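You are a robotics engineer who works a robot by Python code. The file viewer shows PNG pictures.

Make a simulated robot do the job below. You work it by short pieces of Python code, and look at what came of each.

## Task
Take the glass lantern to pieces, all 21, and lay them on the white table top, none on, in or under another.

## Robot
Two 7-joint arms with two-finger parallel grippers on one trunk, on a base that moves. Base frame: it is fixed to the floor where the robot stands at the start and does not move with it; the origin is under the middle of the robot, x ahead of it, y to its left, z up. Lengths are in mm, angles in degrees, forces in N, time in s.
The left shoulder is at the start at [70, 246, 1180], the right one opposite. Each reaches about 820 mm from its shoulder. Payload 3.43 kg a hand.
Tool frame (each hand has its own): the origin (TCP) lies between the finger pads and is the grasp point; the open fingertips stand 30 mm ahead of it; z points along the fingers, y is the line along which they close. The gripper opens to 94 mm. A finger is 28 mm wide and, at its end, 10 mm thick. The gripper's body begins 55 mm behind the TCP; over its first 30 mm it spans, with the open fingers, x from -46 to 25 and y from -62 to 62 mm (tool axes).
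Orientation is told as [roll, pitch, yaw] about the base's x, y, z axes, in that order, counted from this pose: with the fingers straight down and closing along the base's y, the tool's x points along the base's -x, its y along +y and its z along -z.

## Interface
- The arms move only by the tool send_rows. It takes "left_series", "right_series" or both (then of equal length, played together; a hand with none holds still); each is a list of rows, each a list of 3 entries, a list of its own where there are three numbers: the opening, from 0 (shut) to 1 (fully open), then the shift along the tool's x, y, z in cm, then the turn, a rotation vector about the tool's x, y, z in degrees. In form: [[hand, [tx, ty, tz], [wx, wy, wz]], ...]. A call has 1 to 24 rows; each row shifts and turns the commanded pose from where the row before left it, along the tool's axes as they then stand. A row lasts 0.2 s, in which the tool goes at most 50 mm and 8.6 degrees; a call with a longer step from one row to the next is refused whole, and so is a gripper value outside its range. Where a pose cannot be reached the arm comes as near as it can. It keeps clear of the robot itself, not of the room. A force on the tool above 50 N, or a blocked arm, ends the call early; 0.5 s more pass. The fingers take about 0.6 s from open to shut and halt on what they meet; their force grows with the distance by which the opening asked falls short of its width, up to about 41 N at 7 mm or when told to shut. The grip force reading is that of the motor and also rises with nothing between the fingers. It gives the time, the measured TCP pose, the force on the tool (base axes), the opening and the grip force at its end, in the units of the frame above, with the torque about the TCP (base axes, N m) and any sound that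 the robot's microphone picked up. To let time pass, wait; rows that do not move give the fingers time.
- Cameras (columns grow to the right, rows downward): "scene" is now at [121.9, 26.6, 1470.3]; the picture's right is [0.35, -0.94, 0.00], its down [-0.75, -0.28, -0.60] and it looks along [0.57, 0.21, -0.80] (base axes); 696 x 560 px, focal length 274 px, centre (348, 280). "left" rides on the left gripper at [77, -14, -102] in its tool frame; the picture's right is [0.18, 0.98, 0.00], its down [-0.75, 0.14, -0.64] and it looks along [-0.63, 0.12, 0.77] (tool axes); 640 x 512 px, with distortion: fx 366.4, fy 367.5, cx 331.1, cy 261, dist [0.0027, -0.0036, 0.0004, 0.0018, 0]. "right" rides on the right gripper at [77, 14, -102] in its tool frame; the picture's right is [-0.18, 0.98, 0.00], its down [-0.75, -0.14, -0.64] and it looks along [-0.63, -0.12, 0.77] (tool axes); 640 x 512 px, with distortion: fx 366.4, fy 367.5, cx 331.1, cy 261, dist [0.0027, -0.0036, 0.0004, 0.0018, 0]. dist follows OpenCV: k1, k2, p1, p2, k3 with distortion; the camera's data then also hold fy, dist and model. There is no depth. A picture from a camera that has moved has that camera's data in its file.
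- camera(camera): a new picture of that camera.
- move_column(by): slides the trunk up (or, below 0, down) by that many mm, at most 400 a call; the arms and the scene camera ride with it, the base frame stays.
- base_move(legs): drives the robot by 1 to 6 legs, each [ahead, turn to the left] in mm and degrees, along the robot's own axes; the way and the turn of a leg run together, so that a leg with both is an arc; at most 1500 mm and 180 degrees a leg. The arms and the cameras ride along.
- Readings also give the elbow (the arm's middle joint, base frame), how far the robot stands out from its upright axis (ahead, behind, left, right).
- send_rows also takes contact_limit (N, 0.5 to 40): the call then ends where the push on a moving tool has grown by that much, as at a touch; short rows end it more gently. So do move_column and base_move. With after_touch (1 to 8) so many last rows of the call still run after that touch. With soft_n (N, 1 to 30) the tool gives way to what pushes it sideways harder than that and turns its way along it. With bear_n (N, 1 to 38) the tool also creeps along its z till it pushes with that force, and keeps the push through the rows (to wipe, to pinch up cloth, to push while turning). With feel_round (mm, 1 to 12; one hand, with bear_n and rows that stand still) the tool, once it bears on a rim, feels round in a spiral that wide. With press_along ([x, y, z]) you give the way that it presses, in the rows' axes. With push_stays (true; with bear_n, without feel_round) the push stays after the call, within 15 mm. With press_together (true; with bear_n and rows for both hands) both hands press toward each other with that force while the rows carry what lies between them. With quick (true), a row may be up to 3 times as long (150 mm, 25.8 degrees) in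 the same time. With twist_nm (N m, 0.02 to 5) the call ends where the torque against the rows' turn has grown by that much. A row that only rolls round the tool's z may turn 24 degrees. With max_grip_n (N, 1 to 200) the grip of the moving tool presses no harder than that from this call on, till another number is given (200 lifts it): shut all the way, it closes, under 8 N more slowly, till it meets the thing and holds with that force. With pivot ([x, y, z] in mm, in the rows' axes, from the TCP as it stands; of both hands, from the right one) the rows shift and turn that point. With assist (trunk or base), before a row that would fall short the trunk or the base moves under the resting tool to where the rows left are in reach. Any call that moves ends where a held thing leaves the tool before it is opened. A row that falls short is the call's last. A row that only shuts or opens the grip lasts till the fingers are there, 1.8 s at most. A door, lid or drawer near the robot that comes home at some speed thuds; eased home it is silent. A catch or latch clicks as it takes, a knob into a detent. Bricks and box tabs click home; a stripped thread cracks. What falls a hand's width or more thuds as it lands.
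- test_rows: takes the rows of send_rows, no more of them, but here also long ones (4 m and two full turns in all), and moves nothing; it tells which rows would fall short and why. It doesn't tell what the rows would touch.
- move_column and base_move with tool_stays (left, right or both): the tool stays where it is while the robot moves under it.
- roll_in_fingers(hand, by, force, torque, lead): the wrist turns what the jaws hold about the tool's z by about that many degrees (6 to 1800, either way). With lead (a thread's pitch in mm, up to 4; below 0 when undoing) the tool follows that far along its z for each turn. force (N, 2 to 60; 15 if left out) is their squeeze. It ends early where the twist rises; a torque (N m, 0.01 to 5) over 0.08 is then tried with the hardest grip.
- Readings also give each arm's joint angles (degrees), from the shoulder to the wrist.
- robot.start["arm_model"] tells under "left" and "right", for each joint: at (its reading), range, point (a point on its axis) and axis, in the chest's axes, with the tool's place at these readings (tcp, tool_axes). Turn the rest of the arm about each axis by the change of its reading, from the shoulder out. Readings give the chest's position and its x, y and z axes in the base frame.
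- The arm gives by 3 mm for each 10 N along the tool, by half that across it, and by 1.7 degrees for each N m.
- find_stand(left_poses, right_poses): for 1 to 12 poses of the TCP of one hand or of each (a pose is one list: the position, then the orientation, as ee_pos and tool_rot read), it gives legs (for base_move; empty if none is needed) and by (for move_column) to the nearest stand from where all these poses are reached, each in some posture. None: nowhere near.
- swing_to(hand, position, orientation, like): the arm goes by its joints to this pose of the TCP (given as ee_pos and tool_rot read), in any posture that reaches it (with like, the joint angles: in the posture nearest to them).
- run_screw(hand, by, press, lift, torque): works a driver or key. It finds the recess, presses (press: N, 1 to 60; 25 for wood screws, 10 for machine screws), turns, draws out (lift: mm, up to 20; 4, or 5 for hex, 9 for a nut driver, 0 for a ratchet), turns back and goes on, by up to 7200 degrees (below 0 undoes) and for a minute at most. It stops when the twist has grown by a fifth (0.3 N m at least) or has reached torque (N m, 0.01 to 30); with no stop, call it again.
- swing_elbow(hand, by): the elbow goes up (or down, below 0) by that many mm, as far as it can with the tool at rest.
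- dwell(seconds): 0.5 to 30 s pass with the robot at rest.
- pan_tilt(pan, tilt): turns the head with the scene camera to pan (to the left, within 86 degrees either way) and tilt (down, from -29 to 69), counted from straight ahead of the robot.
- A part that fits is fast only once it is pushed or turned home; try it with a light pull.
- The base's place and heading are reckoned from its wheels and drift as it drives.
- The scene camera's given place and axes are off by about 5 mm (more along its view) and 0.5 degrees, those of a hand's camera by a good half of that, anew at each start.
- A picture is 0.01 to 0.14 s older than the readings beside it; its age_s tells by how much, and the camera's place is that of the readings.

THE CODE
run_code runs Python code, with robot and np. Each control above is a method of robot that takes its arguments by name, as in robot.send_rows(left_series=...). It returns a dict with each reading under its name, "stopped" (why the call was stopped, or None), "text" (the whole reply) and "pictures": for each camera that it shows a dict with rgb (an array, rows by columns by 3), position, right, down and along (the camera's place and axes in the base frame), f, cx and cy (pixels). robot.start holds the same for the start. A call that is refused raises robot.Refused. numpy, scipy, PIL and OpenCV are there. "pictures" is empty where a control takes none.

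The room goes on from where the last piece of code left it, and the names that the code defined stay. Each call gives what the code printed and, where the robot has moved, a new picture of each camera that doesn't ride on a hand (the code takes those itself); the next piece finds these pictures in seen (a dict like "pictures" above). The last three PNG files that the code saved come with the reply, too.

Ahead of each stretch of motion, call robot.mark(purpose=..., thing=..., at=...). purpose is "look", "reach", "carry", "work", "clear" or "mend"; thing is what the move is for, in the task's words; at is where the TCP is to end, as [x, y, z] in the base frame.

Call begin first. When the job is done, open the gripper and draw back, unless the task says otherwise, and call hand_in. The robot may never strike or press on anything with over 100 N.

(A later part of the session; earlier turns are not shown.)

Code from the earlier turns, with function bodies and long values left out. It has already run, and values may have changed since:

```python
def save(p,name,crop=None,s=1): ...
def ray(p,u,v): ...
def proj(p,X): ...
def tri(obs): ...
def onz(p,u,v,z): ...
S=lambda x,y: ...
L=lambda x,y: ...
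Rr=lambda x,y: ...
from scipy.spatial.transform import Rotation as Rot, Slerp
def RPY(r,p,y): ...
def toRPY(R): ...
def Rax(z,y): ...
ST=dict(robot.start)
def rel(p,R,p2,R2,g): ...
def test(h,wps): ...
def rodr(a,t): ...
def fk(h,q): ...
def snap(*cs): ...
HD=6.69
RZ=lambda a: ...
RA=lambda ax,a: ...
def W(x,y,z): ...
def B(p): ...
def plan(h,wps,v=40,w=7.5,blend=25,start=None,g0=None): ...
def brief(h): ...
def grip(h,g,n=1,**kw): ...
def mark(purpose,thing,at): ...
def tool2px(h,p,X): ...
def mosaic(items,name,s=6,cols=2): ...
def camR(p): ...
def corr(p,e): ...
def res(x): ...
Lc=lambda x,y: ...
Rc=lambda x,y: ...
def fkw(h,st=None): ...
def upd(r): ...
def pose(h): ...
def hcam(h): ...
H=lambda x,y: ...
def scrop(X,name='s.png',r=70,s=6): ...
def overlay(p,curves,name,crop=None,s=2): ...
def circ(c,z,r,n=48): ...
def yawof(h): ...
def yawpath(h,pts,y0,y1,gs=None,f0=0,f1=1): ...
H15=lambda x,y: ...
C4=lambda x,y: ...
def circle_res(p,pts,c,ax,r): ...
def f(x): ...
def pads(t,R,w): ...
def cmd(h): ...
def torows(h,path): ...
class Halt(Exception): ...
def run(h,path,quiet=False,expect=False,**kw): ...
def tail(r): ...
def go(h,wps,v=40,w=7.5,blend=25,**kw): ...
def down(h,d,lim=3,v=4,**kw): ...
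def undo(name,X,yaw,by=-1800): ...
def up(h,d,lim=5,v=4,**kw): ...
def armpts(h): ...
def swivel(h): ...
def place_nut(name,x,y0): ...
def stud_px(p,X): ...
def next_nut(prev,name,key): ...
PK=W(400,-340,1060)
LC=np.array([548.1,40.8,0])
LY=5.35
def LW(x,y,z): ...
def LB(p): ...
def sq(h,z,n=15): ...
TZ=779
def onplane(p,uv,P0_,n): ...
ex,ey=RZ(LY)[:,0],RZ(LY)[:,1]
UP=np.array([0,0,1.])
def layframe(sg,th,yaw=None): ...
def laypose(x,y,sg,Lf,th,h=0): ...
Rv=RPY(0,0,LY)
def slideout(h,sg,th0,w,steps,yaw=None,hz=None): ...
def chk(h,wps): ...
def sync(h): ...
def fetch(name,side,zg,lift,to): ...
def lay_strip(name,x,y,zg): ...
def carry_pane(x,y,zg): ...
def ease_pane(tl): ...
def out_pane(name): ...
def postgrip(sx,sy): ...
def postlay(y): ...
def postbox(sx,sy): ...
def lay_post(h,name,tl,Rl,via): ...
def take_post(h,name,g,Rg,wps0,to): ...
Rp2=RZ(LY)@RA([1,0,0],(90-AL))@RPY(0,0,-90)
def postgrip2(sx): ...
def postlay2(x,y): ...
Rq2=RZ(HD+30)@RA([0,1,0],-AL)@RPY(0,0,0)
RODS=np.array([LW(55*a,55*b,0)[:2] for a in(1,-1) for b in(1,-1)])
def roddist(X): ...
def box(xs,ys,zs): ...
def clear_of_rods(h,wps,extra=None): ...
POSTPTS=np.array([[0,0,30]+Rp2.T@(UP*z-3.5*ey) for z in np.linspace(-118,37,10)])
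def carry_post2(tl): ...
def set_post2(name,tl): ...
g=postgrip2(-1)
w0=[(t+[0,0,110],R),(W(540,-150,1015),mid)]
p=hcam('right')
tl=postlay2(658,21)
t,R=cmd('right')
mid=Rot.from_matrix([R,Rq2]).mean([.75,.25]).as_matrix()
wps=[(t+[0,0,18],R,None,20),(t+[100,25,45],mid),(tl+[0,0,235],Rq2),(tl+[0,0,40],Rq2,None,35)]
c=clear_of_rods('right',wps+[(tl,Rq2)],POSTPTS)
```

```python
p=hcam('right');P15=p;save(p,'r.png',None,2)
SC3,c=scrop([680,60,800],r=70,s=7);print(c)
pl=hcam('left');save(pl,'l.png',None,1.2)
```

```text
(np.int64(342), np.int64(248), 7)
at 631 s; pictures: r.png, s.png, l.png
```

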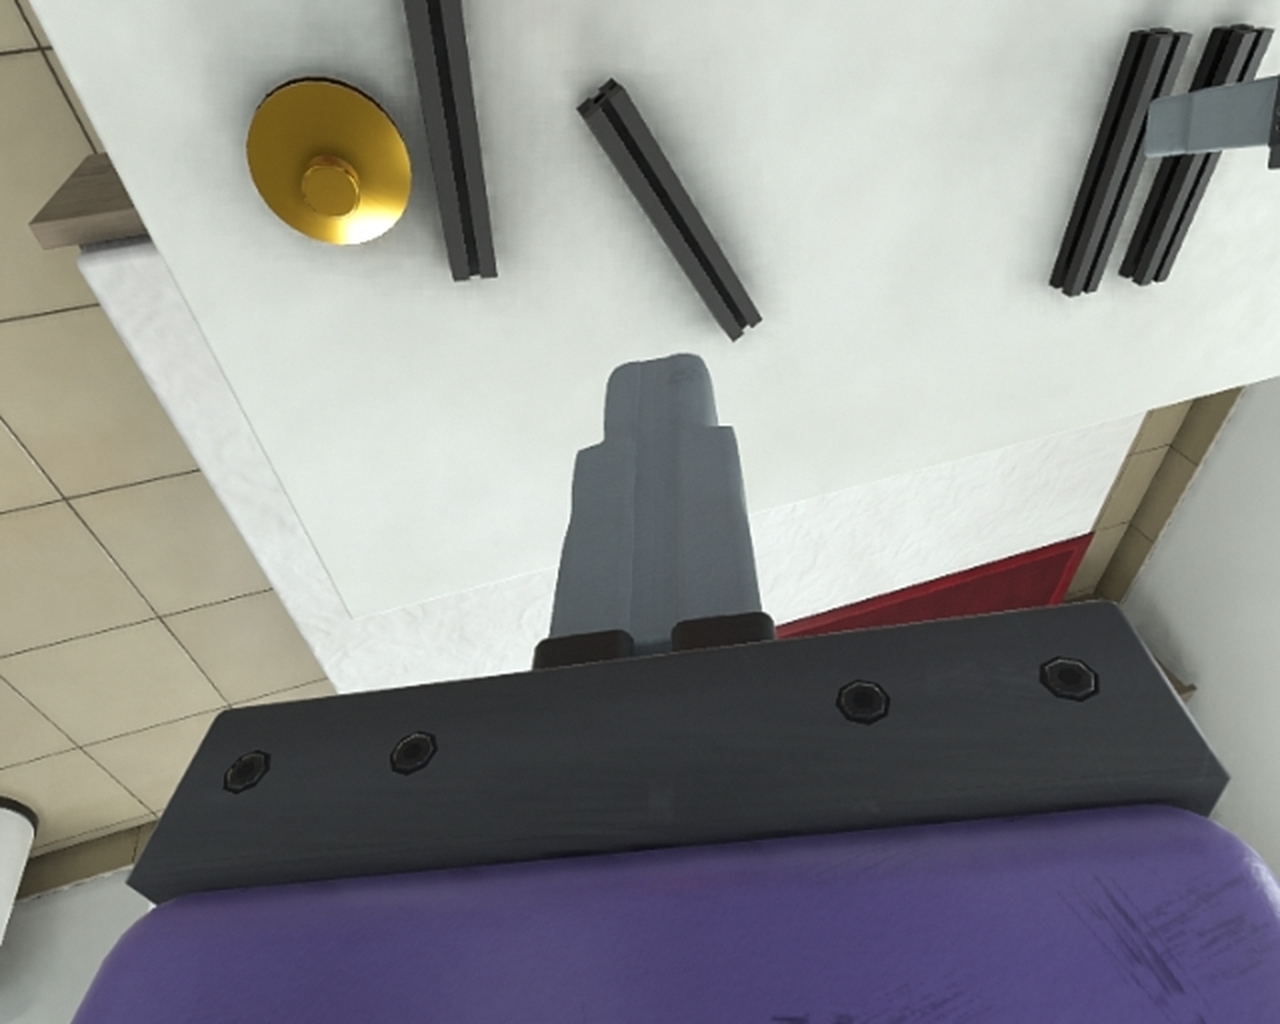

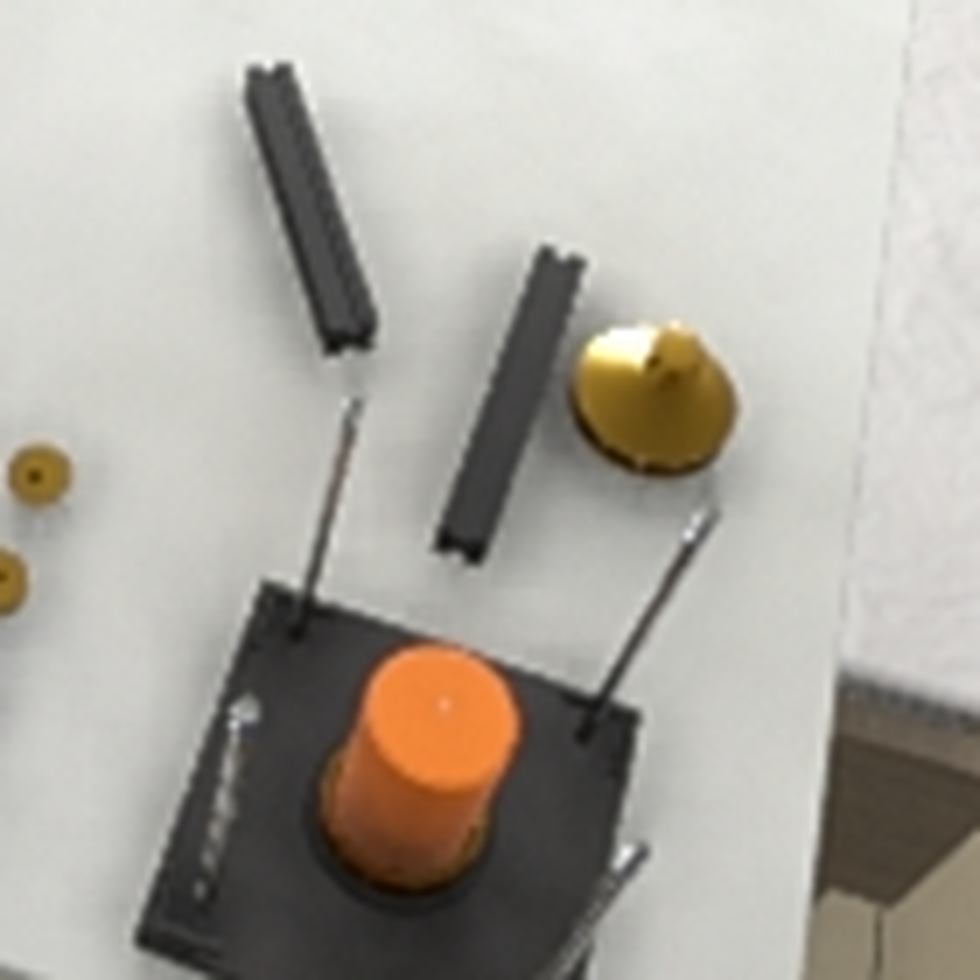

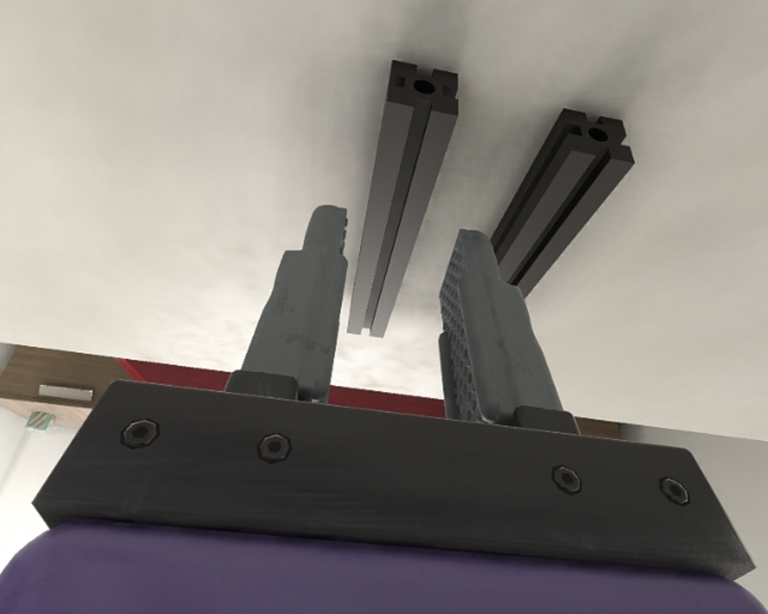

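```python
a=(onz(P15,*H(454,281),801)+onz(P15,*H(497,276),801))/2;b=(onz(P15,*H(404,0),801)+onz(P15,*H(463,0),801))/2
d=(a-b)/np.linalg.norm(a-b);yw=np.degrees(np.arctan2(d[1],d[0]));print(B(a),B(b),yw-HD,'cap',B(onz(P15,*H(330,190),830)),'post3',B(onz(P15,*H(580,115),801)))
gp=a-d*104;gp[2]=TZ+34;Rg=RPY(0,0,yw);print(B(gp))
wps=[(gp+[0,0,170],Rg,.4),(gp+[0,0,38],Rg,.4,30)]
c=clear_of_rods('right',wps+[(gp,Rg)]);print(c);assert min(c.values())>12
chk('right',wps+[(gp,Rg)])
mark('mend','near right post',gp)
go('right',wps);sync('right');print(swivel('right'))
p=hcam('right');overlay(p,[pads(gp,Rg,38),pads(gp+[0,0,18],Rg,22)],'r.png',None,2)
```

```text
[671.7 -23.8 801. ] [556.4 -15.1 801. ] -4.336025029179995 cap [611.9 -74.1 830. ] post3 [605.   39.3 801. ]
[568. -16. 813.]
{'cam': 9, 'body': 81, 'fing': 96}
Traceback (most recent call last):
  File "code67", line 6, in <module>
    c=clear_of_rods('right',wps+[(gp,Rg)]);print(c);assert min(c.values())>12
                                                           ^^^^^^^^^^^^^^^^^^
AssertionError
at 631 s; pictures: none, as the robot has not moved
```

```python
tip=a-d*108;tip[2]=TZ+5.5;Rg=RPY(0,8,yw);gp=tip-30*Rg[:,2];print(B(tip),B(gp))
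wps=[(gp+[0,0,170],Rg,.4),(gp+[0,0,38],Rg,.4,30)]
c=clear_of_rods('right',wps+[(gp,Rg)]);print(c);assert min(c.values())>12
chk('right',wps+[(gp,Rg)])
mark('mend','near right post',gp)
go('right',wps);sync('right');print(swivel('right'))
p=hcam('right');overlay(p,[pads(gp,Rg,38),pads(gp+[0,0,16.5],Rg,22)],'r.png',None,2)
```

```text
[564.1 -15.7 784.5] [568.2 -16.  814.2]
{'cam': 18, 'body': 89, 'fing': 92}
t=633.1 right p=[714.4, 60.6, 849.4] rot=[0.1, 8.1, 2.4] F=[-0.3, 0.5, 0.4] T=[0.0, 0.04, 0.03] w=38.0 g=0.0 q=[101.4, -10.3, 30.5, 51.8, -7.8, -73.2, 58.8] stop=None 
(61.3, array([ 519., -129., 1206.]))
at 633 s; pictures: scene, r.png
```

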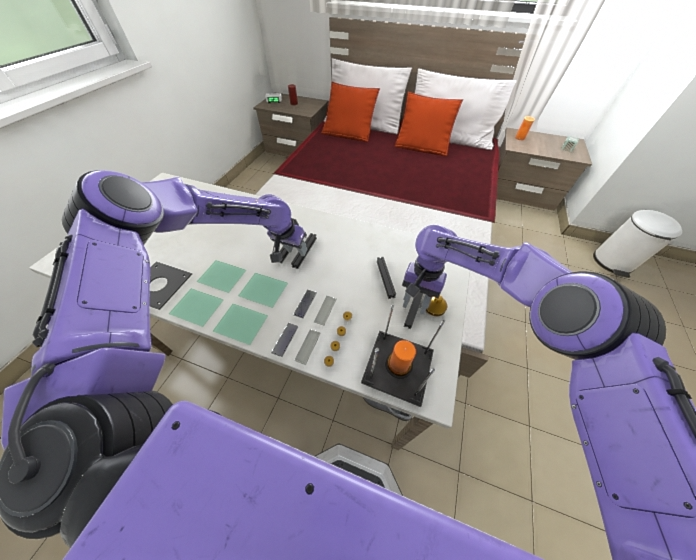

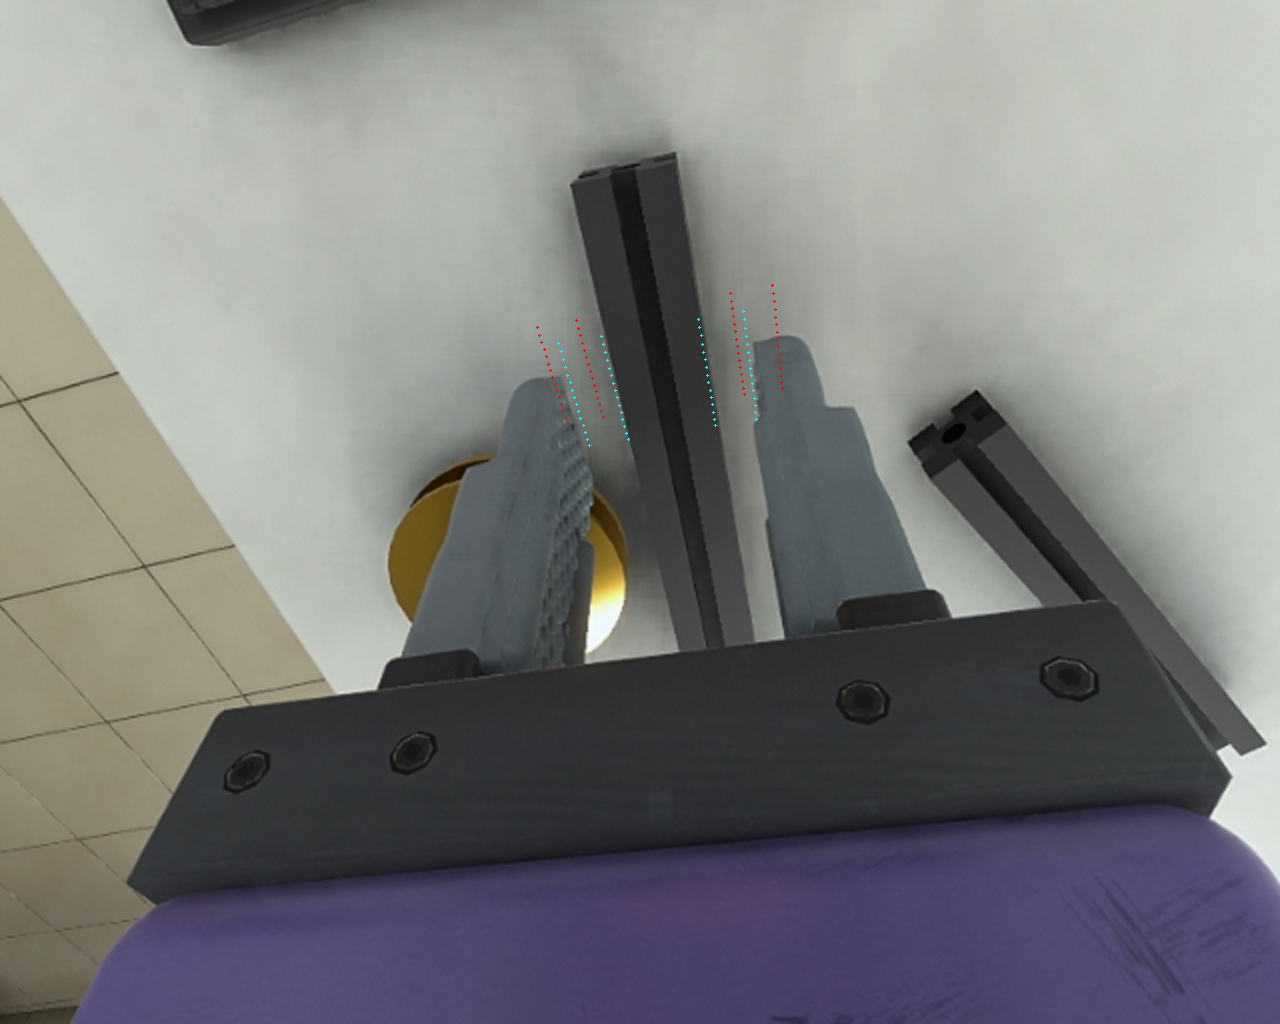

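```python
gp=gp+RZ(yw)@[0,1,0]
go('right',[(gp,Rg)],v=8,contact_limit=4)
grip('right',0,n=2,max_grip_n=35)
assert 19<ST['right_width']<23.5
R3=RPY(0,8,HD+15);t3=W(565,-9.5,TZ+5.5)-30*R3[:,2]
wps=[(gp+[0,0,14],Rg,None,12),(t3+[0,0,18],R3),(t3+[0,0,9],R3,None,12)]
c=clear_of_rods('right',wps+[(t3,R3)]);print(c);assert min(c.values())>12
mark('mend','near right post',t3)
go('right',wps,w=5)
down('right',16,3,v=3);print((pose('right')[0]-t3).round(1))
t,R=cmd('right');PK=W(440,-330,1040)
mark('clear','near right post',PK)
grip('right',.38)
p=hcam('right');save(p,'a.png',None,1.5)
wps=[(t+[0,0,170],R),(W(555,-130,1035),RPY(0,4,30)),(PK,RPY(0,0,45),.9)]
c=clear_of_rods('right',wps);print(c);assert min(c.values())>15
chk('right',wps);go('right',wps)
p=hcam('right');P16=p;save(p,'r.png',None,1.5)
SC3,c=scrop([640,60,800],r=70,s=7);print(c)
```

```text
t=635.2 right p=[713.2, 59.5, 813.3] rot=[0.0, 7.9, 2.5] F=[-0.1, 1.4, 0.1] T=[0.02, 0.03, 0.01] w=38.0 g=0.1 q=[96.0, -11.5, 28.7, 47.9, -8.9, -71.0, 57.1] stop=None 
t=636.3 right p=[712.8, 59.8, 813.7] rot=[0.0, 7.9, 2.5] F=[0.0, -0.2, 2.3] T=[-0.04, 0.2, 0.0] w=21.5 g=32.6 q=[96.1, -11.5, 28.7, 48.0, -8.9, -71.0, 57.2] stop=None
{'cam': 18, 'body': 76, 'fing': 84}
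t=638.2 right p=[714.4, 66.5, 824.2] rot=[0.2, 7.9, 21.5] F=[0.3, 0.1, -1.3] T=[0.0, 0.0, -0.03] w=21.5 g=32.7 q=[95.3, -12.7, 30.8, 44.9, -11.3, -75.5, 42.2] stop=None 
t=639.9 right p=[715.6, 67.5, 814.7] rot=[0.2, 7.9, 21.5] F=[-0.6, 0.5, -1.2] T=[0.01, 0.03, 0.03] w=21.5 g=32.7 q=[93.7, -13.3, 30.3, 43.1, -11.4, -75.5, 41.8] stop=stopped in row 6 (right hand): the force on the tool changed by as much as was asked; the commanded pose now lies on the row's line, as far along as the tool got 
[ 1.2 -0.   0.7]
t=640.5 right p=[715.1, 66.3, 813.9] rot=[0.2, 7.9, 21.5] F=[0.3, -0.4, -0.6] T=[-0.03, -0.03, -0.02] w=35.4 g=0.1 q=[93.5, -13.3, 30.3, 42.9, -11.3, -75.7, 41.7] stop=None
{'cam': 37, 'body': 77, 'fing': 78}
t=644.0 right p=[624.8, -265.2, 1043.8] rot=[-0.1, 0.1, 44.9] F=[0.5, 0.4, 0.5] T=[0.02, 0.0, 0.0] w=84.7 g=0.1 q=[162.5, 50.1, 12.8, 116.0, -35.4, -79.6, 14.7] stop=None 
(np.int64(337), np.int64(260), 7)
at 644 s; pictures: scene, a.png, r.png, s.png
```

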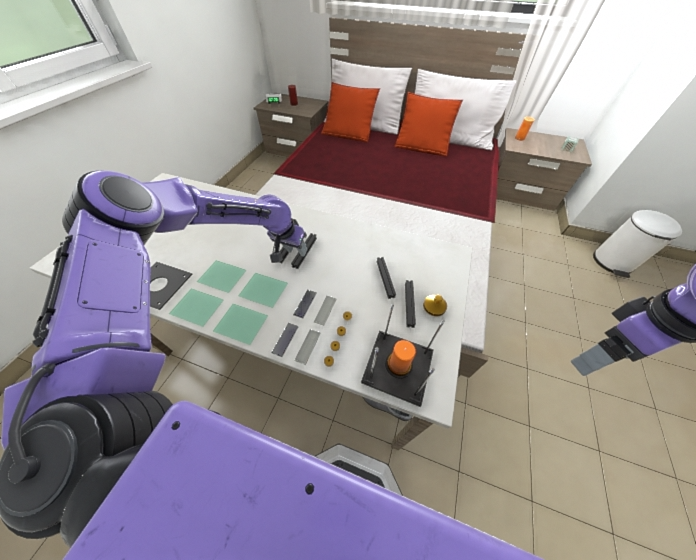

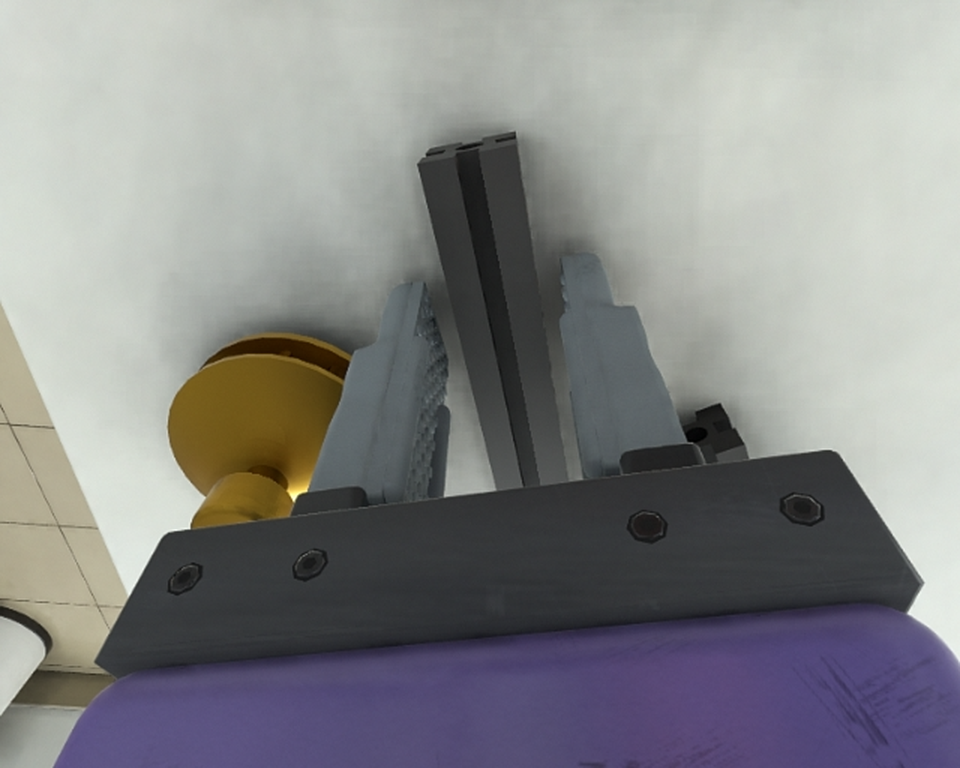

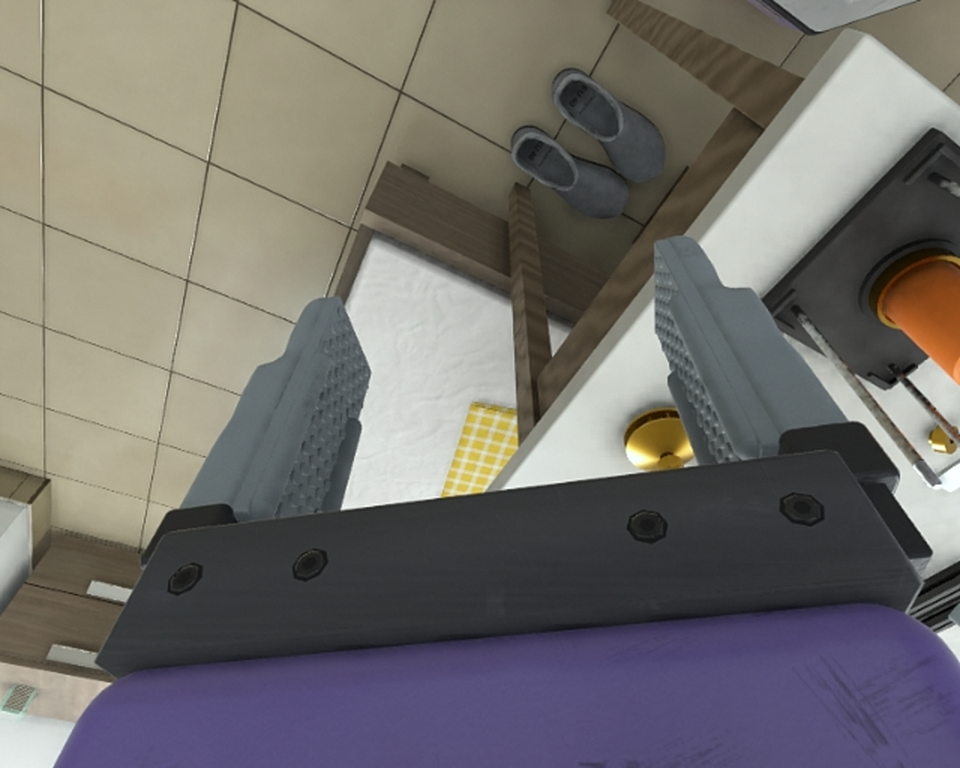

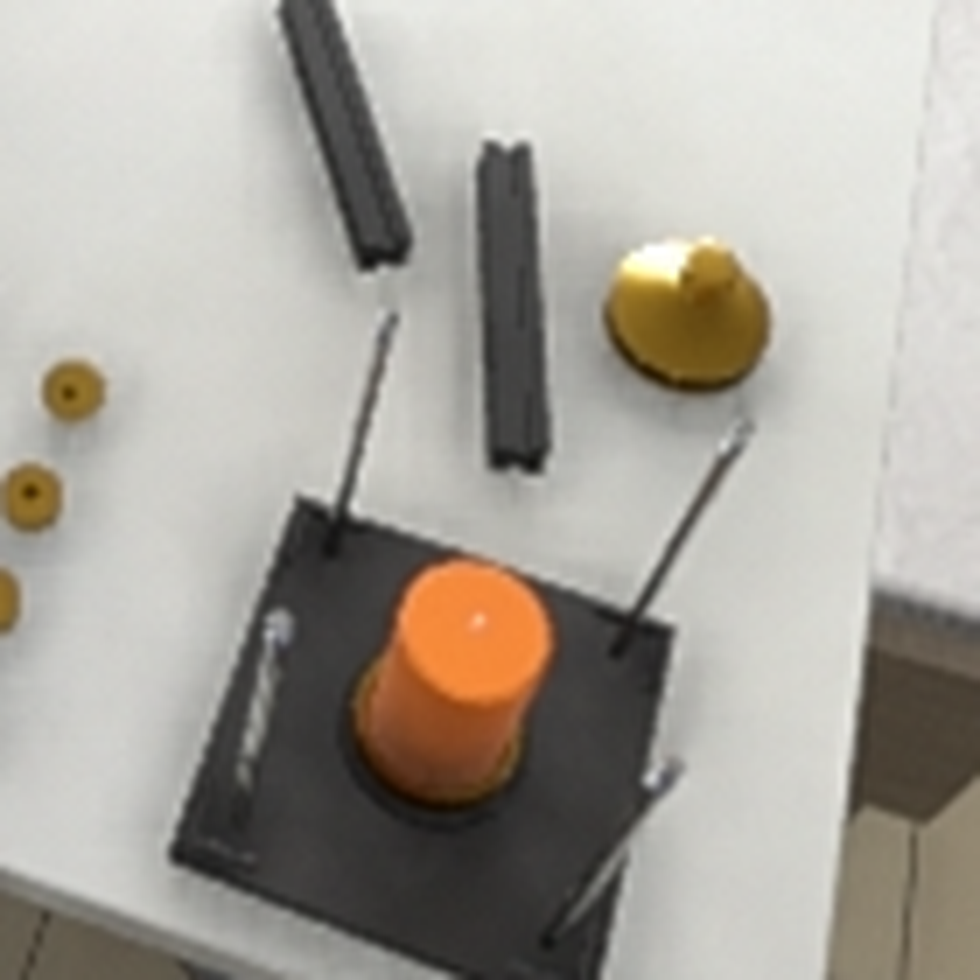

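```python
t,R=cmd('left')
mark('reach','candle',LW(0,0,892))
wps=[(t+[0,0,40],R),(W(490,150,1030),RPY(0,-5,LY),.75),(LW(-2,0,1045),Rv,.75),(LW(-2,0,985),Rv,.75,30)]
c=clear_of_rods('left',wps);print(c);assert min(c.values())>15
chk('left',wps+[(LW(0,0,830),Rv)]);go('left',wps);sync('left')
p=hcam('left');P17=p
overlay(p,[np.array([LW(55*a,55*b,z) for a in(1,-1) for b in(1,-1) for z in(791,964.3)]),circ(LC,885,23),circ(LC,810,29),sq(71,791)],'l.png',None,2)
```

```text
{'cam': 109, 'body': 73, 'fing': 39}
t=647.8 left p=[544.8, 40.6, 987.3] rot=[0.0, 0.0, 5.1] F=[-0.1, -0.3, -0.3] T=[-0.02, 0.02, 0.03] w=71.7 g=0.0 q=[138.3, 0.3, 47.1, 107.5, -25.0, -57.4, 81.5] stop=None
at 648 s; pictures: scene, l.png
```

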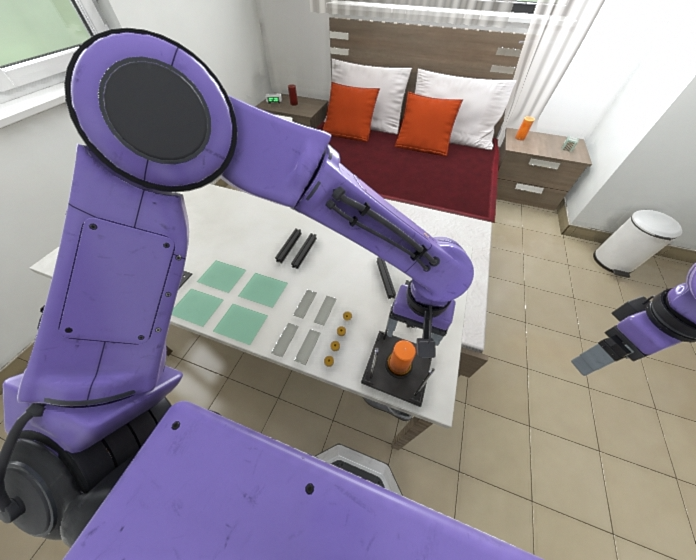

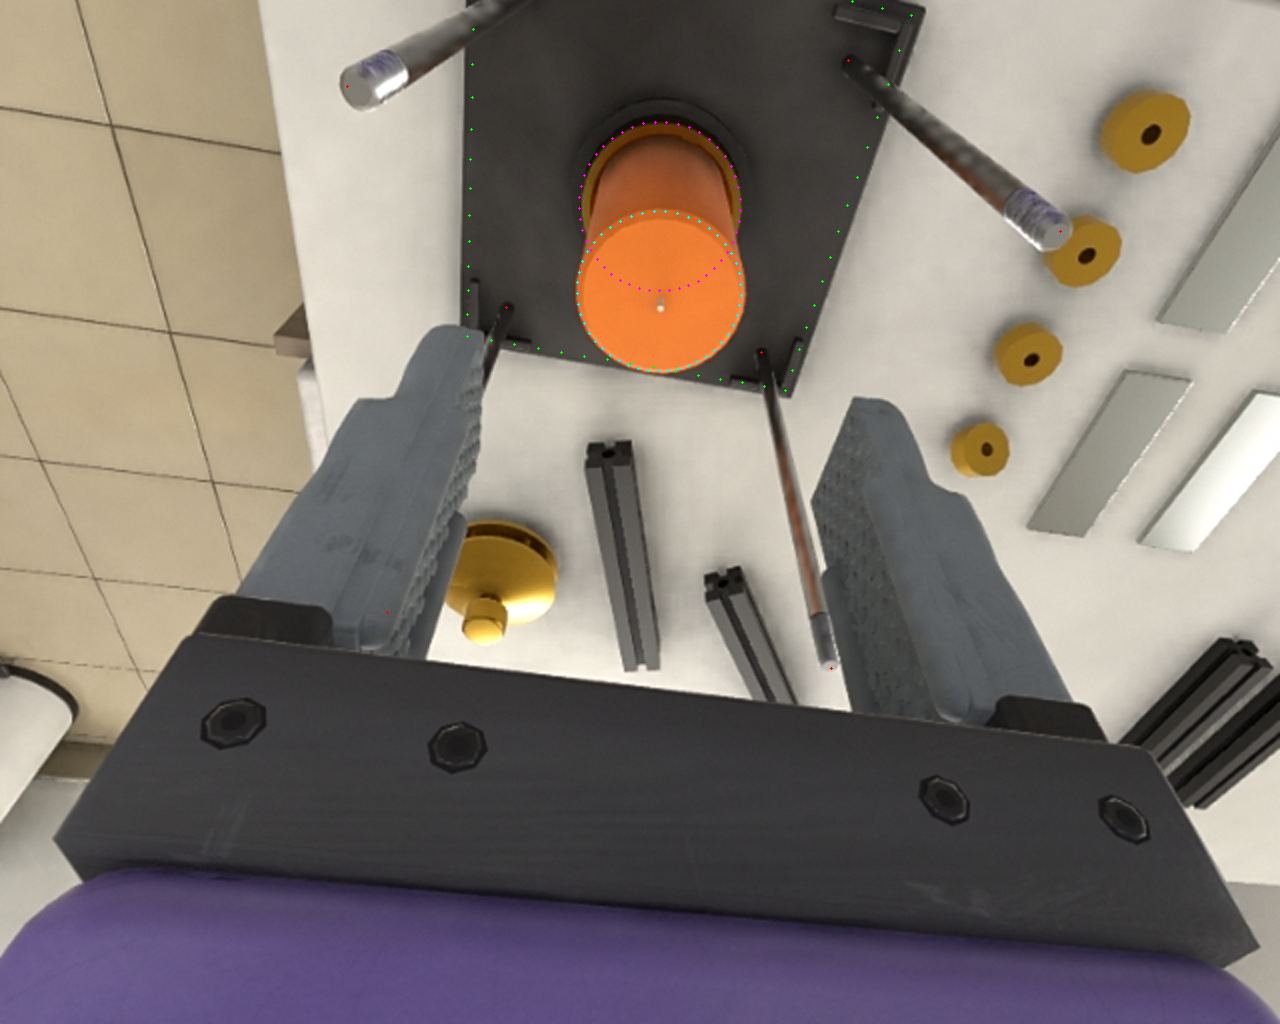

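```python
go('left',[(LW(-2,0,925),Rv,.68)],v=25,quiet=True)
go('left',[(LW(-2,0,888),Rv)],v=8,contact_limit=4);print(LB(pose('left')[0]).tolist())
grip('left',0,n=2,max_grip_n=25);ZC=pose('left')[0][2]
assert 42<ST['left_width']<49
DC=W(615,285,876);mark('carry','candle',DC)
up('left',35,6,v=5)
p=hcam('left');save(p,'l.png',None,1.5)
p=hcam('right');save(p,'r.png',(440,50,640,330),3)
scrop([550,40,860],r=60,s=7)
```

```text
t=651.0 left p=[546.6, 41.7, 888.1] rot=[0.1, 0.1, 5.1] F=[0.2, -0.4, 0.0] T=[0.0, 0.02, -0.01] w=64.7 g=0.0 q=[127.3, -7.5, 39.9, 104.6, -35.8, -43.9, 82.0] stop=None 
[-1.8, 1.2, 886.7]
t=652.1 left p=[547.0, 41.4, 888.6] rot=[-0.1, 0.0, 5.3] F=[0.0, 0.7, 1.1] T=[0.0, 0.01, 0.0] w=48.0 g=22.5 q=[127.3, -7.6, 39.9, 104.4, -35.5, -44.1, 82.0] stop=None
t=654.0 left p=[545.3, 40.8, 921.9] rot=[-0.1, 0.1, 5.4] F=[-0.8, 0.5, -0.7] T=[0.01, -0.01, -0.05] w=48.0 g=22.0 q=[131.7, -5.0, 42.4, 106.2, -31.7, -48.0, 81.5] stop=None
at 654 s; pictures: scene, l.png, r.png, s.png
```

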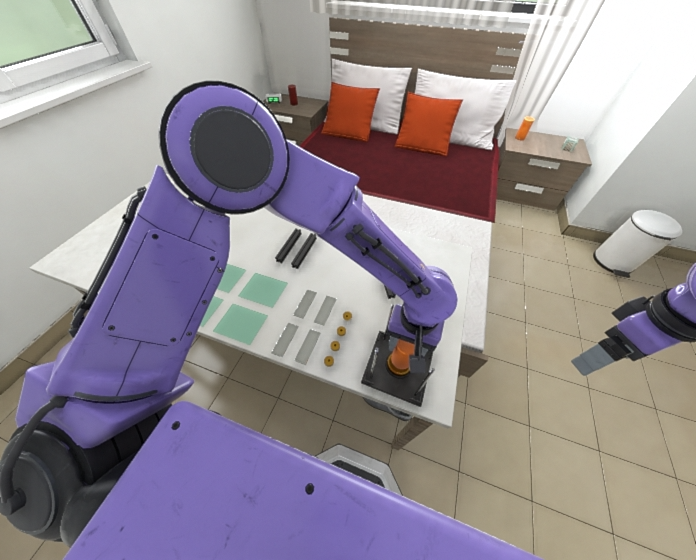

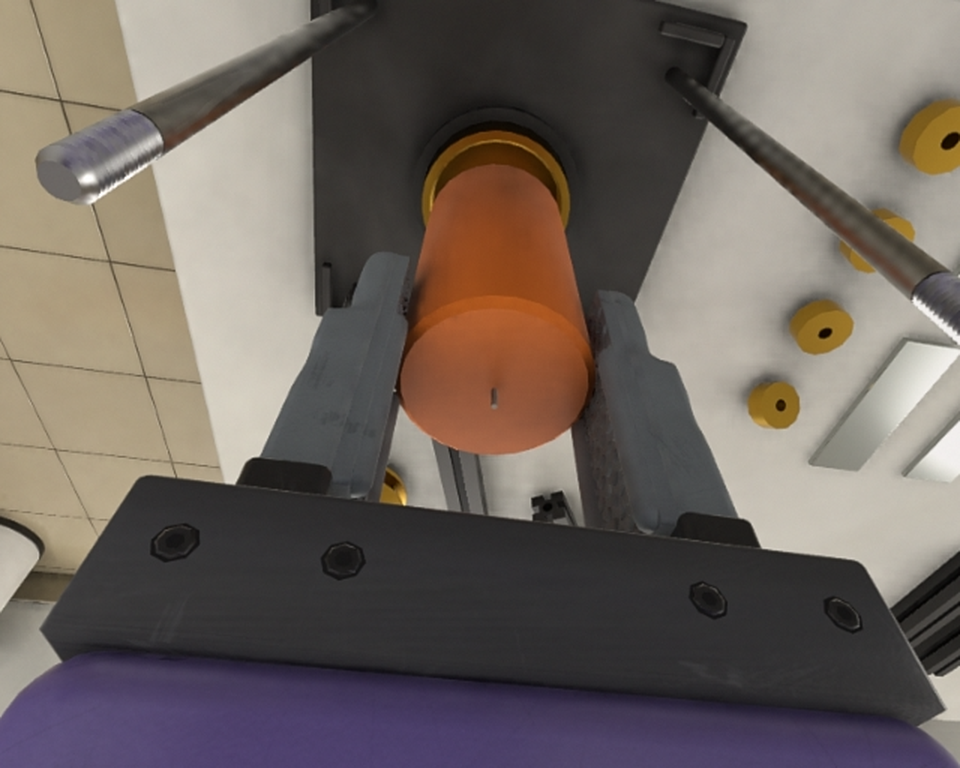

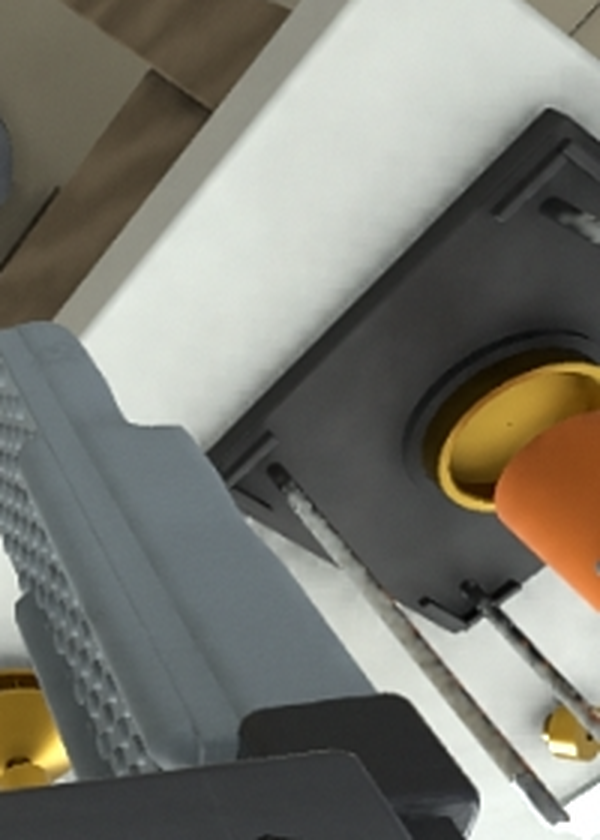

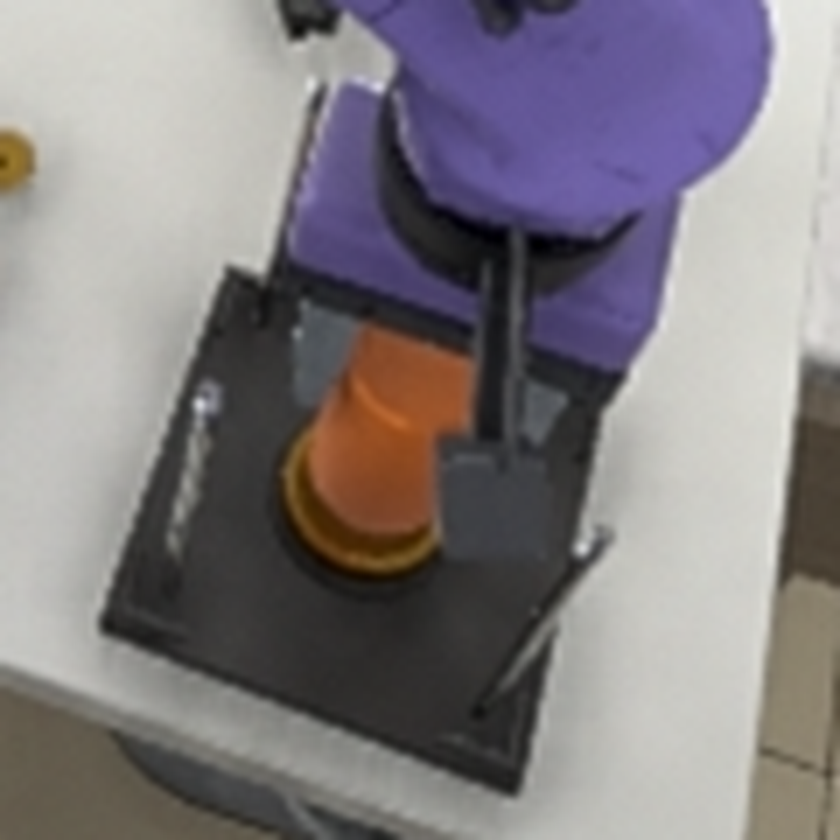

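```python
t,R=cmd('left');Rh=RPY(0,0,HD)
CAND=np.array([[24*np.cos(a)-2,24*np.sin(a),z] for a in np.linspace(0,6.28,16) for z in(0,95)])
wps=[(LW(-2,10,945),Rv,None,25),(LW(0,115,950),Rv),(W(615,285,920),Rh),(W(615,285,884),Rh,None,22)]
c=clear_of_rods('left',wps,CAND);print(c);assert min(c.values())>10
chk('left',wps);go('left',wps,v=32,blend=20)
down('left',22,3,v=3);print(pose('left')[0])
p=hcam('left');save(p,'l.png',None,1.5)
pr=hcam('right');overlay(pr,[circ(LC,812,29),circ(LC,796,34)],'r.png',(540,130,640,250),7)
scrop([550,40,820],r=45,s=9)
```

```text
{'cam': 62, 'body': 24, 'fing': 36, 'load': 28}
t=657.6 left p=[723.6, 364.9, 883.7] rot=[0.3, 0.0, 6.7] F=[0.2, 0.3, -1.8] T=[0.0, -0.02, 0.0] w=48.0 g=21.9 q=[109.5, 26.3, 32.5, 67.5, -31.1, -66.8, 37.7] stop=None 
t=659.5 left p=[724.5, 364.8, 870.2] rot=[0.3, -0.1, 6.8] F=[-0.1, -0.2, -0.2] T=[0.03, -0.04, 0.04] w=48.0 g=22.0 q=[107.8, 25.6, 32.3, 66.3, -31.2, -65.5, 37.0] stop=stopped in row 7 (left hand): the force on the tool changed by as much as was asked; the commanded pose now lies on the row's line, as far along as the tool got 
[724.35358922 364.76285966 870.44366763]
at 660 s; pictures: scene, l.png, r.png, s.png
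```

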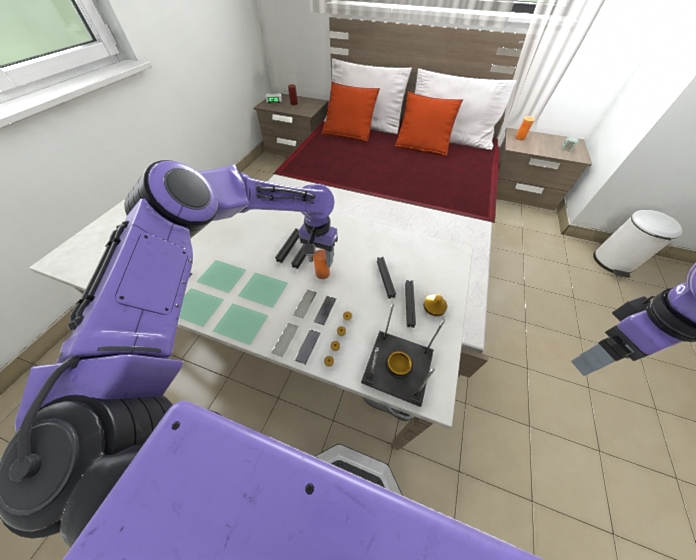

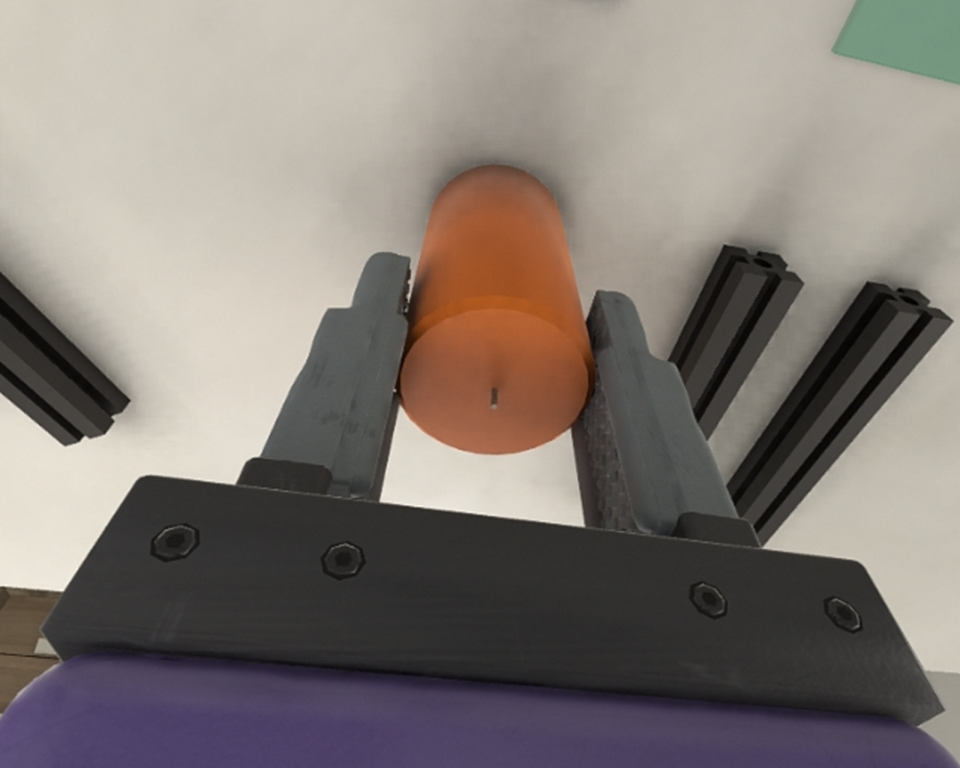

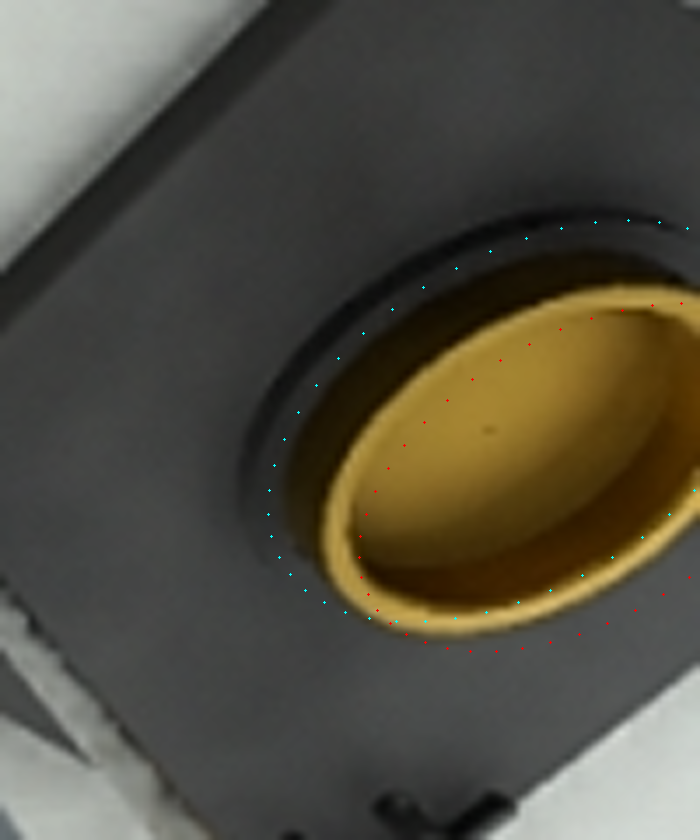

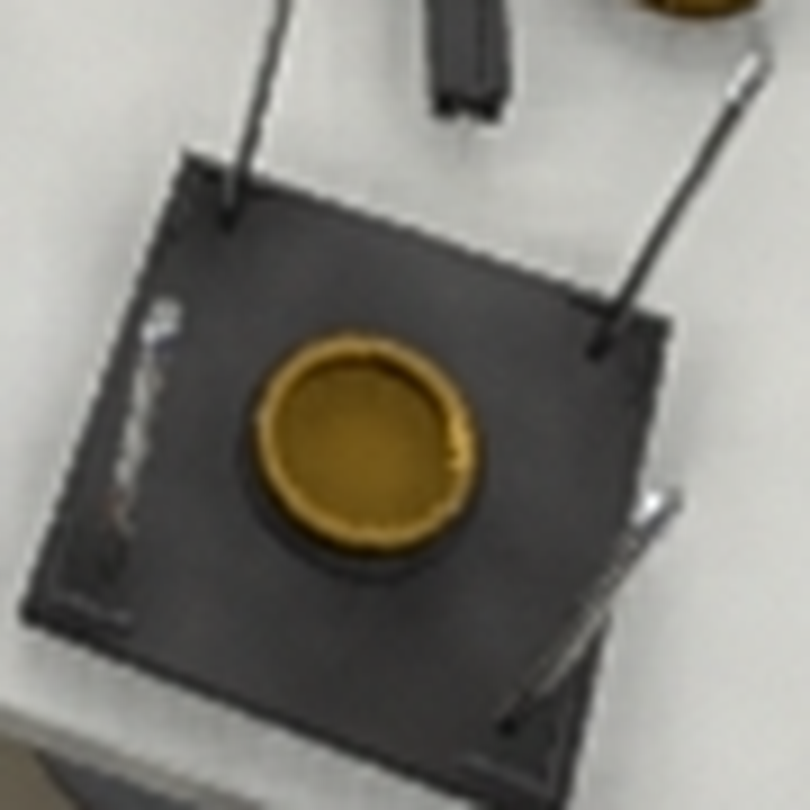

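```python
t,R=cmd('left')
mark('clear','candle',t+[0,0,70]);grip('left',.72)
mark('reach','candle holder',LW(-2,0,829))
wps=[(t+[0,0,75],R,.75),(W(500,140,1025),Rv,.78),(LW(-2,0,1035),Rv,.78),(LW(-2,0,915),Rv,.78,30)]
c=clear_of_rods('left',wps);print(c);assert min(c.values())>15
chk('left',wps+[(LW(0,0,829),Rv)]);go('left',wps,blend=20);sync('left')
p=hcam('left');P18=p
overlay(p,[circ(LC,809,28.5),circ(LC,795,35),pads(LW(-2,0,829),Rv,73)],'l.png',(190,40,470,280),4)
```

```text
t=659.9 left p=[724.7, 364.8, 870.0] rot=[0.3, -0.1, 6.8] F=[0.1, 0.9, -0.5] T=[0.02, 0.01, 0.02] w=67.6 g=0.1 q=[107.8, 25.6, 32.3, 66.3, -31.2, -65.5, 37.0] stop=None
{'cam': 42, 'body': 11, 'fing': 31}
Traceback (most recent call last):
  File "code73", line 6, in <module>
    c=clear_of_rods('left',wps);print(c);assert min(c.values())>15
                                                ^^^^^^^^^^^^^^^^^^
AssertionError
at 660 s; pictures: scene
```

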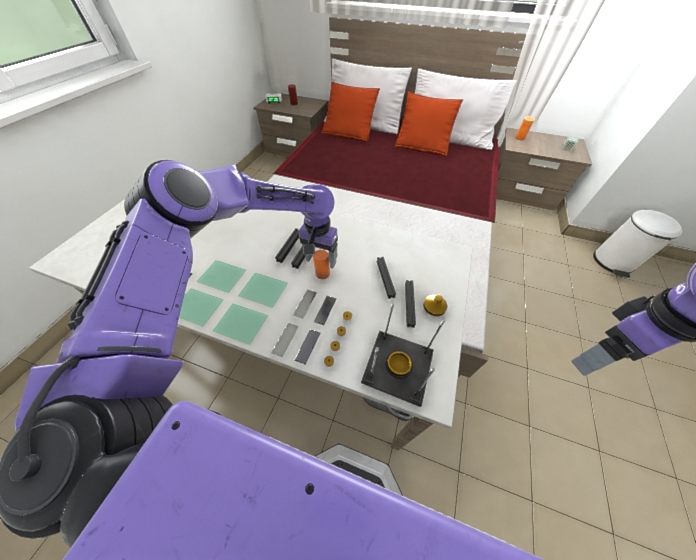

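```python
chk('left',wps+[(LW(0,0,829),Rv)]);go('left',wps,blend=20);sync('left')
p=hcam('left');P18=p
overlay(p,[circ(LC,809,28.5),circ(LC,795,35),pads(LW(-2,0,829),Rv,73)],'l.png',(190,40,470,280),4)
```

```text
t=663.7 left p=[548.3, 41.2, 918.2] rot=[-0.3, 0.1, 5.2] F=[0.6, -0.1, -0.5] T=[0.01, -0.02, 0.02] w=74.0 g=0.0 q=[131.5, -6.9, 40.6, 105.6, -30.3, -45.3, 79.0] stop=None
at 664 s; pictures: scene, l.png
```

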